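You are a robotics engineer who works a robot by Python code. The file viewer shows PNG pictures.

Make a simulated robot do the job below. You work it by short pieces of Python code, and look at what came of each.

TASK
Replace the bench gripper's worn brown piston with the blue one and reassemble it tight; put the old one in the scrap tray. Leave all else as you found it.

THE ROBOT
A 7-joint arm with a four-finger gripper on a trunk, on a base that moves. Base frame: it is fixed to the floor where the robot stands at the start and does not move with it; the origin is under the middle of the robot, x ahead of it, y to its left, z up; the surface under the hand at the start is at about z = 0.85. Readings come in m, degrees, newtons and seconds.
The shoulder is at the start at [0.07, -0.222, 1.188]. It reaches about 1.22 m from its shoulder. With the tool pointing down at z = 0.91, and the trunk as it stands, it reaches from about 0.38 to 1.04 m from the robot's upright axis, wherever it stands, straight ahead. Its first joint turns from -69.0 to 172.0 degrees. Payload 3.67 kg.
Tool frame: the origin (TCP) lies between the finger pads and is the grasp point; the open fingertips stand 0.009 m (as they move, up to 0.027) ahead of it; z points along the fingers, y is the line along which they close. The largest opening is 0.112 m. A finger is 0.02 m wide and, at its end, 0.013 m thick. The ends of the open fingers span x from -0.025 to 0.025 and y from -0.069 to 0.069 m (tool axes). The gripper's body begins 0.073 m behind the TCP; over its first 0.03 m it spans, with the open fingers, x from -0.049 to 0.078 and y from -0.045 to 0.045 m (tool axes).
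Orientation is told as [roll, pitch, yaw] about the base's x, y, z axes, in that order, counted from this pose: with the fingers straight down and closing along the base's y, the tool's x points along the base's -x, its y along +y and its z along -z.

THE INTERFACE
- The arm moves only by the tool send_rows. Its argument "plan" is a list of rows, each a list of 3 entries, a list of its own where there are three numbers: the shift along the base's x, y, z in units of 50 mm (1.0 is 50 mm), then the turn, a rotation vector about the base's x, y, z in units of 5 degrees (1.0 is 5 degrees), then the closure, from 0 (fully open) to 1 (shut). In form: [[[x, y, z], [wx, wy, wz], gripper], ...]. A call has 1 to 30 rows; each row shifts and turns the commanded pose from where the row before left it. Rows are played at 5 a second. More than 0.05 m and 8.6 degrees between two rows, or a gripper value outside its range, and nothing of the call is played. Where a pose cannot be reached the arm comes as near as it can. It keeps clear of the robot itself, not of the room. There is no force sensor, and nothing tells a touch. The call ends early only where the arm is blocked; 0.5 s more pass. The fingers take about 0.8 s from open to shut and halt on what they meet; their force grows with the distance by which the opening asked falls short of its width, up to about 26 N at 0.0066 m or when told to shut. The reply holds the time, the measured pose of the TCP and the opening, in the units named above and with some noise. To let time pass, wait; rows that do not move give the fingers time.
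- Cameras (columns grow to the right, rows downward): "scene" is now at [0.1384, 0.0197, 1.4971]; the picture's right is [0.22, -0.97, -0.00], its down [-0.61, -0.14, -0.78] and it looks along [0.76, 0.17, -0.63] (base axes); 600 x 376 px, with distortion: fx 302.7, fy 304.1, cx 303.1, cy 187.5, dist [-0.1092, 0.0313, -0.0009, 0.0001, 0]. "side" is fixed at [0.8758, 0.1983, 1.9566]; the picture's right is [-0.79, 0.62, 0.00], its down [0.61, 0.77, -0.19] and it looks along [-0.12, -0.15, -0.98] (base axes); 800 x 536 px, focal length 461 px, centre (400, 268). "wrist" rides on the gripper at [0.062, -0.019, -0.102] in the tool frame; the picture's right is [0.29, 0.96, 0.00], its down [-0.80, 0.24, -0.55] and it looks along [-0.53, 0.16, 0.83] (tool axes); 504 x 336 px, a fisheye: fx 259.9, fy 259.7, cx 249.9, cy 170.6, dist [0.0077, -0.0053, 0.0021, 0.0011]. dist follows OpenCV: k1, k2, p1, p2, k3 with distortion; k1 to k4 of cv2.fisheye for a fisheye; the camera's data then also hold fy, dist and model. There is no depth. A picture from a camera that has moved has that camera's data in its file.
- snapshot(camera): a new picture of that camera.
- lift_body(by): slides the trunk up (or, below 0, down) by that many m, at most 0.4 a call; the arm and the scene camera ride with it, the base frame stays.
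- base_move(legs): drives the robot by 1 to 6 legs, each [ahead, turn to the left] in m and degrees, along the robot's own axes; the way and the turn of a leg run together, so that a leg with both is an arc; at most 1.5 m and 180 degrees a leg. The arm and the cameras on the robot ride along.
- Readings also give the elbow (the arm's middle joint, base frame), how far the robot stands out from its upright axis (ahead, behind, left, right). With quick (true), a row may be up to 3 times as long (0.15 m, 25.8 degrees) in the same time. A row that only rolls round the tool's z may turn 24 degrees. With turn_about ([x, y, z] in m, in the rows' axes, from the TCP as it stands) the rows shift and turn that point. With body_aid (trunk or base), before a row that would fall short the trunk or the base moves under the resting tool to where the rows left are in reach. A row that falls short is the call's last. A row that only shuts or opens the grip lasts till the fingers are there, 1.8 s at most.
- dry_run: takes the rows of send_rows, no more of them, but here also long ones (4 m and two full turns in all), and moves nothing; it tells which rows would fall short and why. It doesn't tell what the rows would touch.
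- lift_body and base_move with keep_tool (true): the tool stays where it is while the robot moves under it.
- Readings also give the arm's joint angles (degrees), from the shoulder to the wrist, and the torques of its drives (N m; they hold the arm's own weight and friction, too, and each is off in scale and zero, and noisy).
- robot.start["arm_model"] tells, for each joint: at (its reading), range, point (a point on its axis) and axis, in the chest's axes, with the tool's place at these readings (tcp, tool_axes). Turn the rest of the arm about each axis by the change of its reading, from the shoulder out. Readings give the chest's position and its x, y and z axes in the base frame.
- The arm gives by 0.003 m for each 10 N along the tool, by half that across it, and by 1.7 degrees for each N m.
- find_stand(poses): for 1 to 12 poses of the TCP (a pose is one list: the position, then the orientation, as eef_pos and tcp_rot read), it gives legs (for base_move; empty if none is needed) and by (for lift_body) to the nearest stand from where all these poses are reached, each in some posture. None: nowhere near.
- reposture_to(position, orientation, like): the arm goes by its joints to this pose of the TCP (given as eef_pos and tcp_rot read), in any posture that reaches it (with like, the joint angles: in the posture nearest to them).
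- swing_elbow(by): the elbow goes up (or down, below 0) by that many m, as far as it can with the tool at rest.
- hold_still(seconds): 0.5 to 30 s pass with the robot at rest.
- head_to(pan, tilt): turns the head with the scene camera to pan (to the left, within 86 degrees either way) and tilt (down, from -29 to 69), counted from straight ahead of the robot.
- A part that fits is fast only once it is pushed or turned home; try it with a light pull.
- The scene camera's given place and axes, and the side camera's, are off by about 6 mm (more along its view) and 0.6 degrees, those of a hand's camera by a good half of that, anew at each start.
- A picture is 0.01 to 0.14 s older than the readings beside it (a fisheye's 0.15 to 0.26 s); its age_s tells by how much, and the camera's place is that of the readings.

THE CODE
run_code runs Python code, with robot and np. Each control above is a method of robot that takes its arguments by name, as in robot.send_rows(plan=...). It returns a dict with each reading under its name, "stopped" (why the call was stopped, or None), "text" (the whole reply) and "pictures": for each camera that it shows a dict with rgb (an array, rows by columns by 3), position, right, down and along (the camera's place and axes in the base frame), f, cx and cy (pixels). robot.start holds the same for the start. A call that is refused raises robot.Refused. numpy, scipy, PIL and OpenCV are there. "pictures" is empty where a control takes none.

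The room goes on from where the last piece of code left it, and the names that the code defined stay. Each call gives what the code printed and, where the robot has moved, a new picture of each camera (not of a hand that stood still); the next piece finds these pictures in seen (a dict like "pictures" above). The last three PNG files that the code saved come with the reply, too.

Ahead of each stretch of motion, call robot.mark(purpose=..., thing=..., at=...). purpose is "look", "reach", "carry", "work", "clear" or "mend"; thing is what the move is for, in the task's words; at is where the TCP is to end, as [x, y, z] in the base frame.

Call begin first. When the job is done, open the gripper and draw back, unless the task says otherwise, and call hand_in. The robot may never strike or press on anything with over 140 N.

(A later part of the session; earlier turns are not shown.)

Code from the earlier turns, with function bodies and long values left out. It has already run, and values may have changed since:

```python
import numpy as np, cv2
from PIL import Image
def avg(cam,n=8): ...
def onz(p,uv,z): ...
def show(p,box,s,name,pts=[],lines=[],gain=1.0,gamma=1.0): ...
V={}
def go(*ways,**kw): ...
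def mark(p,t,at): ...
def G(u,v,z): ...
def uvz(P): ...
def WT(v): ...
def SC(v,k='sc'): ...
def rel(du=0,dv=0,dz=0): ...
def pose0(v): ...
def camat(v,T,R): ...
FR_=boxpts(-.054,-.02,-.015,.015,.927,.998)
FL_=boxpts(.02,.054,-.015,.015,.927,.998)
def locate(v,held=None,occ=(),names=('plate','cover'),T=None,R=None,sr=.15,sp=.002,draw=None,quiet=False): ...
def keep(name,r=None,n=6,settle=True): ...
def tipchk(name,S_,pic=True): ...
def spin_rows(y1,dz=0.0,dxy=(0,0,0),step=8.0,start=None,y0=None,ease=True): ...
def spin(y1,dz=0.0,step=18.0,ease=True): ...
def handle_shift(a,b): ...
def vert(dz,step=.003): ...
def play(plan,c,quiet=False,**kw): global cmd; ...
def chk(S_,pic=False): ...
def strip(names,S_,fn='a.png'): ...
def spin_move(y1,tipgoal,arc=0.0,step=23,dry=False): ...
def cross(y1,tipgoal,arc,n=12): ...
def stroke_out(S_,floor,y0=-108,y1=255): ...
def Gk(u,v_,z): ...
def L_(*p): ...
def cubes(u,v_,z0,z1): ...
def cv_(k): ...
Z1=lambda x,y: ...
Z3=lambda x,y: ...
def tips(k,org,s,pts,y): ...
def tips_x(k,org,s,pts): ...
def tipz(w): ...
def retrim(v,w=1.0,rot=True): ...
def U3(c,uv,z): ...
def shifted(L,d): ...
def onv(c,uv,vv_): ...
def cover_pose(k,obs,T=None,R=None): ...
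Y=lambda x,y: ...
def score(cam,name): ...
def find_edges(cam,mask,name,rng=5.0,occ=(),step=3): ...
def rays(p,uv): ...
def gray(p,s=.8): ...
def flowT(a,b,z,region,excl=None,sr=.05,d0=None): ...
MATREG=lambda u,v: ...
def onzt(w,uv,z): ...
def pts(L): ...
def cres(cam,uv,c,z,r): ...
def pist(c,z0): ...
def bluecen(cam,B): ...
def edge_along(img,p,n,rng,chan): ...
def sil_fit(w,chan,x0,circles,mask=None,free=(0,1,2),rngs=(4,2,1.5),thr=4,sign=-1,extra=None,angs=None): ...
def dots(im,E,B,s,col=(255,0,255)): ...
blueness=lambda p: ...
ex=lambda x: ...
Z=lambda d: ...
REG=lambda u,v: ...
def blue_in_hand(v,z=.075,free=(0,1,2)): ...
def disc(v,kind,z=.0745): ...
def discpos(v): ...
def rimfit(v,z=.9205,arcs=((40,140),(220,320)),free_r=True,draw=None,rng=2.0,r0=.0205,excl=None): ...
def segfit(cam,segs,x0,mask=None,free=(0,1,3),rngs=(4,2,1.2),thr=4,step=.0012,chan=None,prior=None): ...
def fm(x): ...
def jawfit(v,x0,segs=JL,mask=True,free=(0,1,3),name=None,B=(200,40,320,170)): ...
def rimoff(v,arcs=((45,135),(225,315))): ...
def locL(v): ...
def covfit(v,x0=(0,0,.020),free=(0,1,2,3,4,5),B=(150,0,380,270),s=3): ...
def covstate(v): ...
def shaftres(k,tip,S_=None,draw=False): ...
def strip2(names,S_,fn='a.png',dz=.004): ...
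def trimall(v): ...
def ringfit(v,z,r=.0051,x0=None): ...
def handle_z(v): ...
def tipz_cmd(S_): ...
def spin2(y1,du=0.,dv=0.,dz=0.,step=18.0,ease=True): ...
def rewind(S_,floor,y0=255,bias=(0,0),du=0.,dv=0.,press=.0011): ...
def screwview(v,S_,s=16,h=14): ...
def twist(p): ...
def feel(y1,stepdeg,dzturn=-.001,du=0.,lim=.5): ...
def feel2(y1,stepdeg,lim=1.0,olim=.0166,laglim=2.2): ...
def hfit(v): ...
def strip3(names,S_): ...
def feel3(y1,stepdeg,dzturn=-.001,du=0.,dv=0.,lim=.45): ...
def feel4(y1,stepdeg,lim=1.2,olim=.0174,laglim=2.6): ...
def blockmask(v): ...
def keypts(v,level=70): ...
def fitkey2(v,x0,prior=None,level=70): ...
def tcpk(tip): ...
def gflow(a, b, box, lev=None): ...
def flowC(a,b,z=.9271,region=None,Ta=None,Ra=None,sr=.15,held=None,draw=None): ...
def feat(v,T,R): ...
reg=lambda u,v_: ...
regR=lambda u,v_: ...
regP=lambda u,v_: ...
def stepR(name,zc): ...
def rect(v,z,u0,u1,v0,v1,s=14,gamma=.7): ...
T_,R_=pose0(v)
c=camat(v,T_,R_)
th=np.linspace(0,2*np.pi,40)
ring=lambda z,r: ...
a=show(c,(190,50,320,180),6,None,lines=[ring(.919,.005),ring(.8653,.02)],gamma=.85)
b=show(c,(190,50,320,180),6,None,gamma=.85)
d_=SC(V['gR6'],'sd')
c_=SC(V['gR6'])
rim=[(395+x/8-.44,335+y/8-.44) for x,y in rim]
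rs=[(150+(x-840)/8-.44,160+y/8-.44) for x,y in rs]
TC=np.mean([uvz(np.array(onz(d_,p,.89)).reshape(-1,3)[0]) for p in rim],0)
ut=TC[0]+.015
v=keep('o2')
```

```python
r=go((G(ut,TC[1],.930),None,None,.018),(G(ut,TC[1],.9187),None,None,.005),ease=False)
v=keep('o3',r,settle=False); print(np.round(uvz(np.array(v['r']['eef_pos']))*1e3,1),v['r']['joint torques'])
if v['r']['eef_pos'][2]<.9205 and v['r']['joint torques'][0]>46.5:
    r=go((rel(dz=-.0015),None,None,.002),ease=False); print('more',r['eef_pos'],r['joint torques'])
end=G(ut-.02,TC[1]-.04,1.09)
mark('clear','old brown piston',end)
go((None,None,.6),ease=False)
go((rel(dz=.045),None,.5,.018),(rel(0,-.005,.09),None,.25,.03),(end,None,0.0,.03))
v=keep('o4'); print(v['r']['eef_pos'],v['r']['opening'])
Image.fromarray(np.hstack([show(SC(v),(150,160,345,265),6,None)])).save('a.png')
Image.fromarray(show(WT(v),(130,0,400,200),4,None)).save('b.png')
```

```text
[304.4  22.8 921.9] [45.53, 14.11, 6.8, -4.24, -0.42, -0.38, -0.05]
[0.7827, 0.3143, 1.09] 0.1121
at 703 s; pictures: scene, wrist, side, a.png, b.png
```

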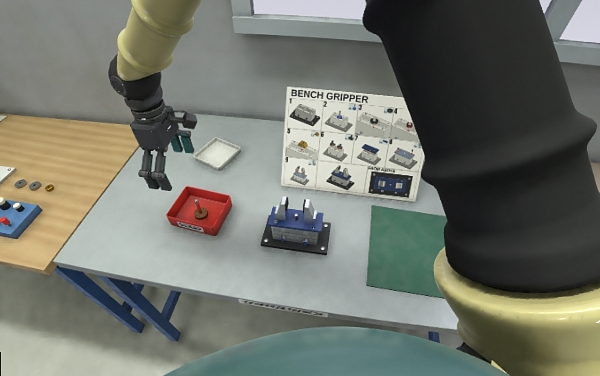

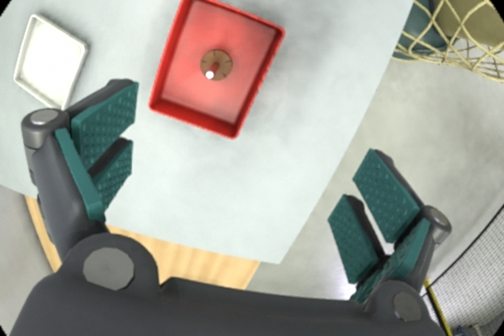

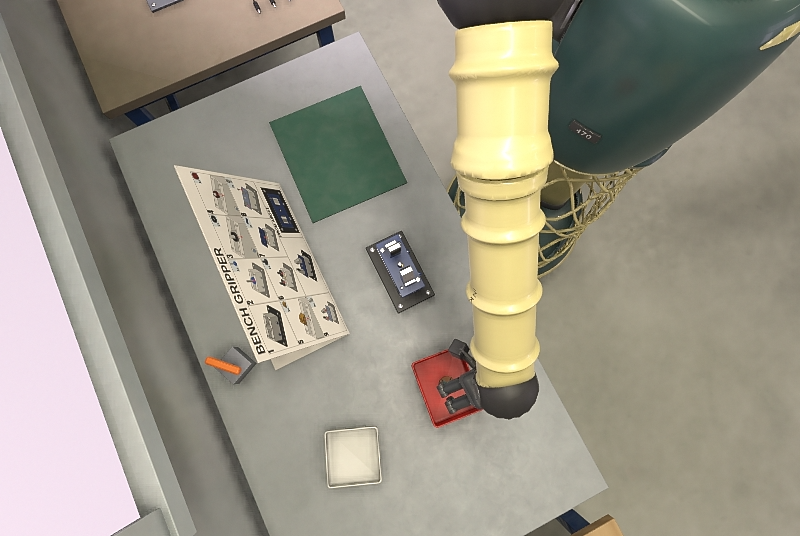

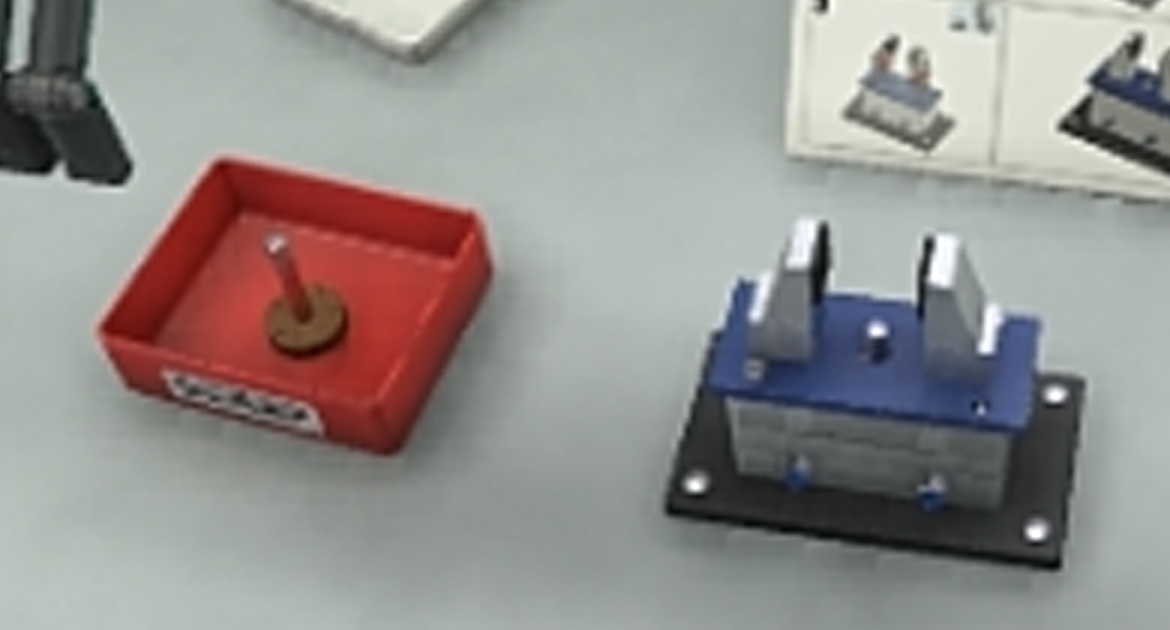

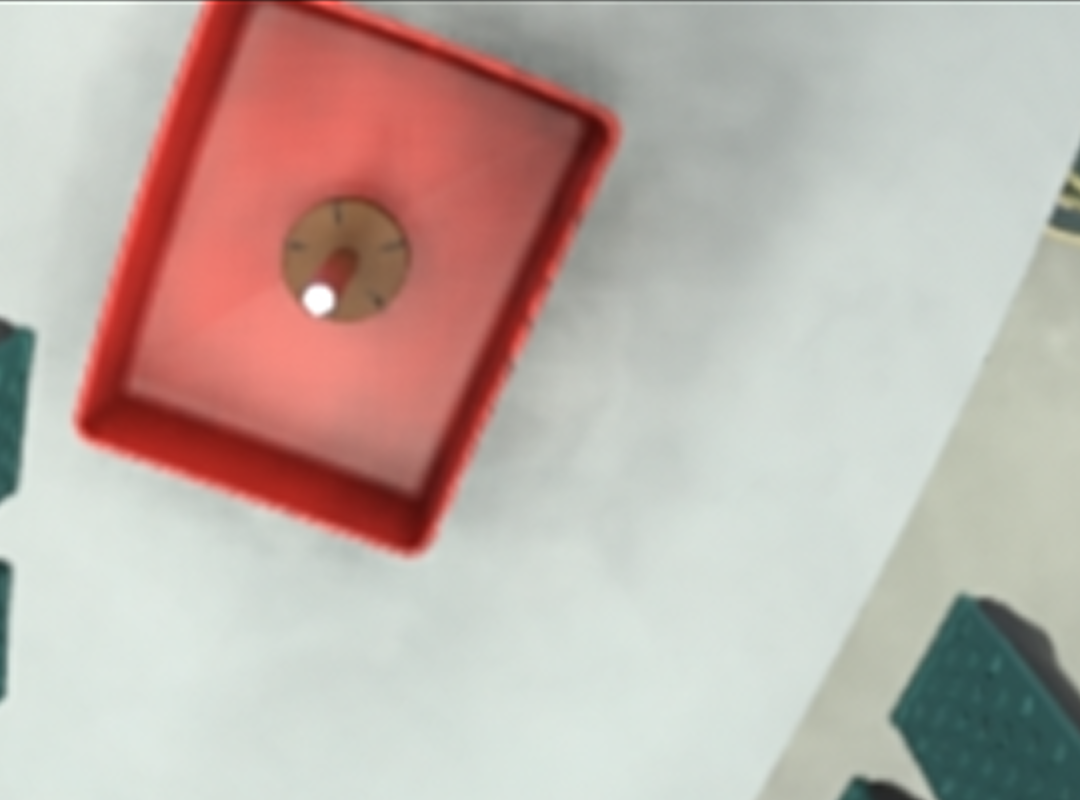

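```python
a=V['start']['sd']; b=avg('side',6)
A=show(a,(150,60,520,510),2.4,None); B=show(b,(150,60,520,510),2.4,None)
Image.fromarray(np.hstack([A,B])).save('a.png')
A=show(V['rep']['sd'] if 'rep' in V else a,(355,220,445,320),9,None,gamma=.7); B=show(b,(355,220,445,320),9,None,gamma=.7)
Image.fromarray(np.hstack([A,B])).save('b.png')
Image.fromarray(np.hstack([show(SC(V[k]),(255,175,340,260),10,None) for k in ['rep','o4']])).save('c.png')
```

```text
at 703 s; pictures: a.png, b.png, c.png
```

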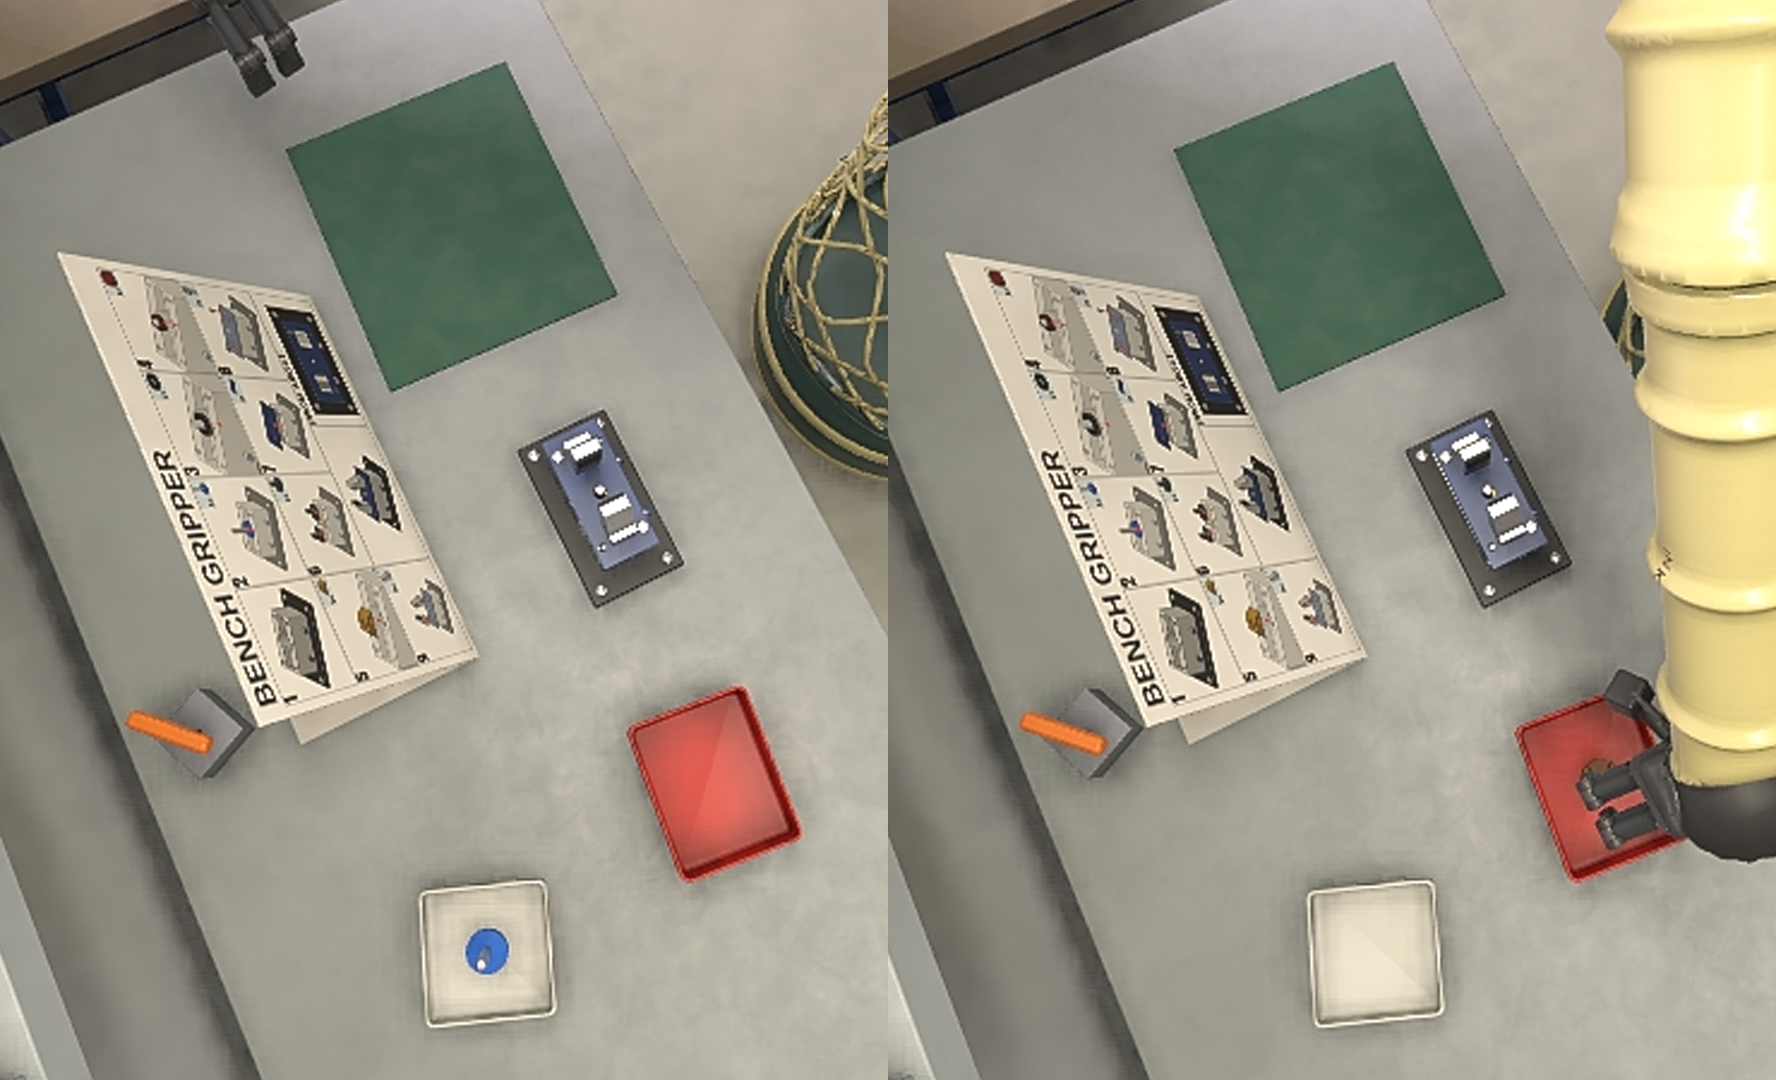

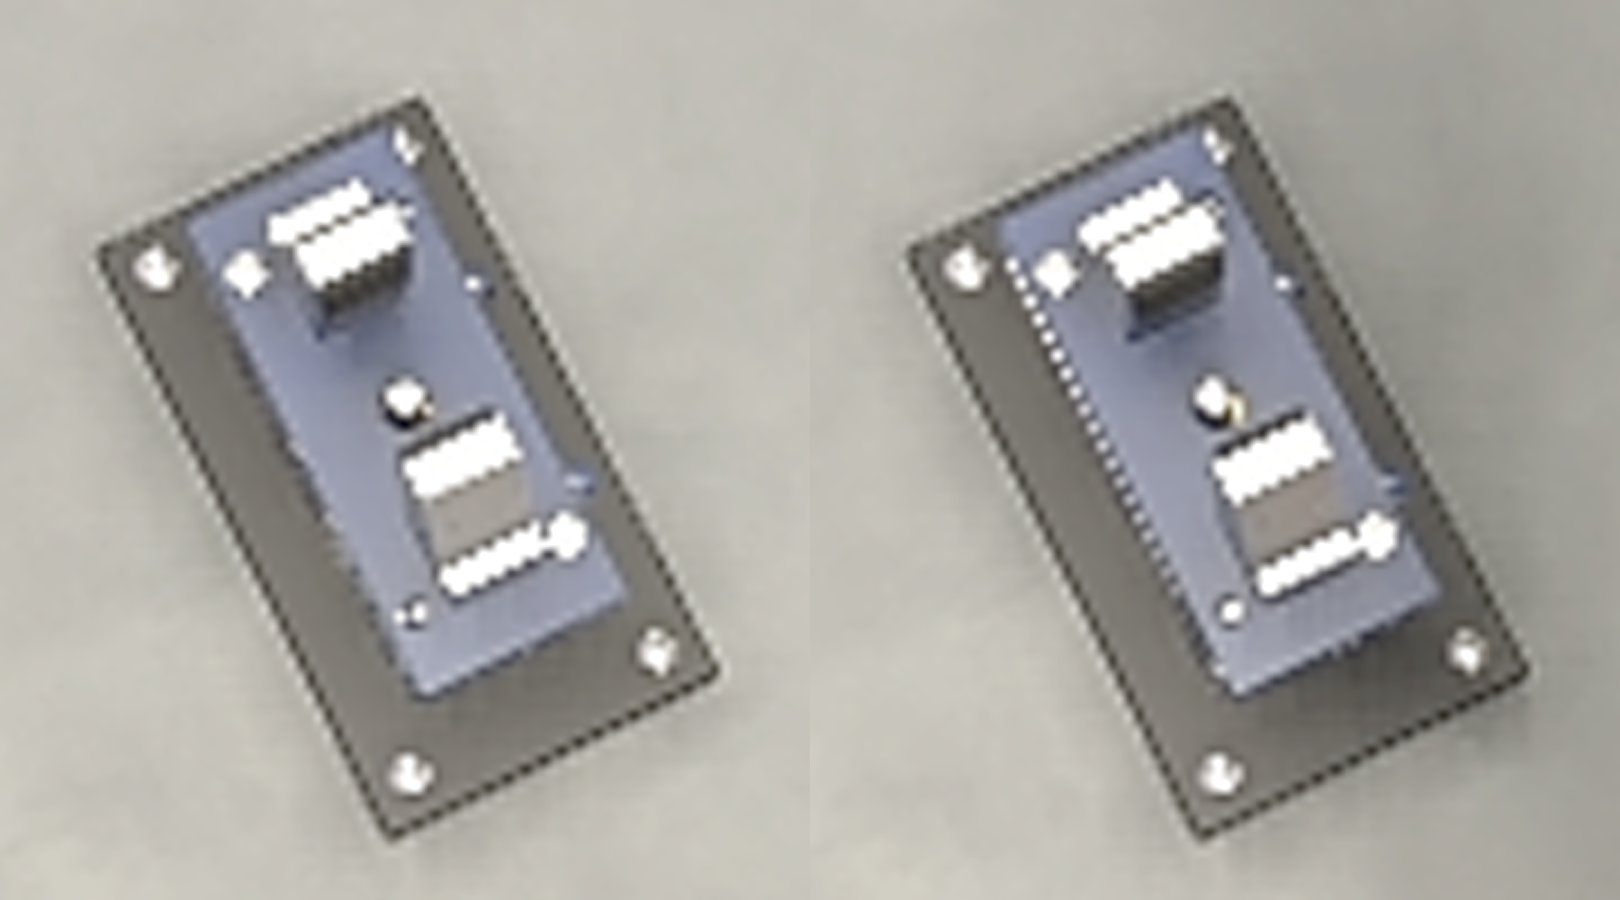

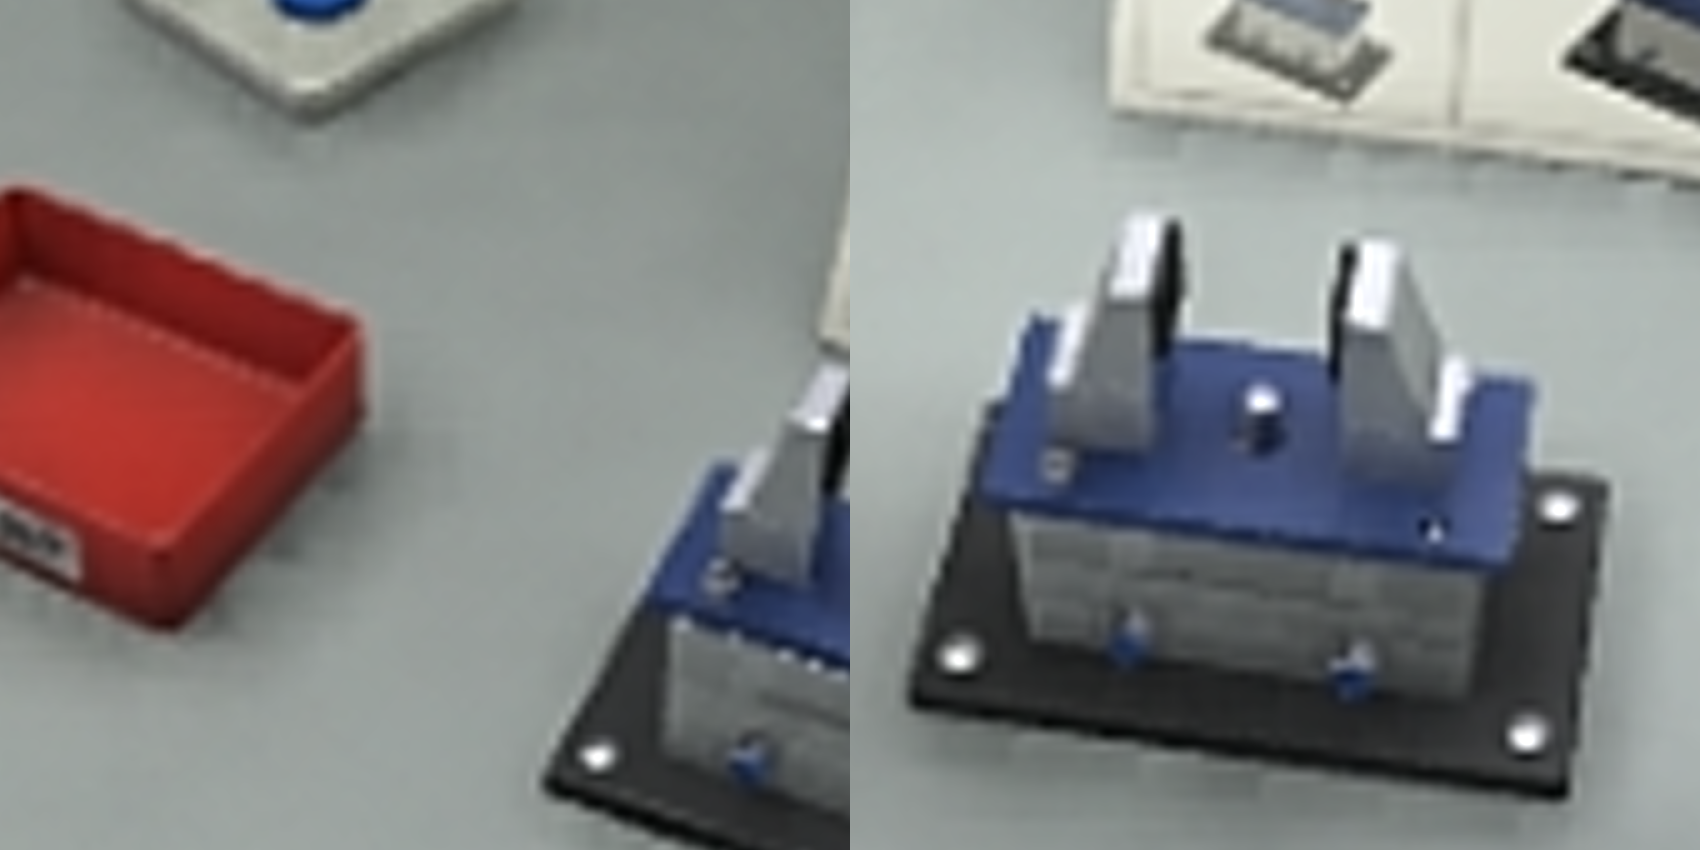

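Request:
hand_in()

```text
Handed in.
```

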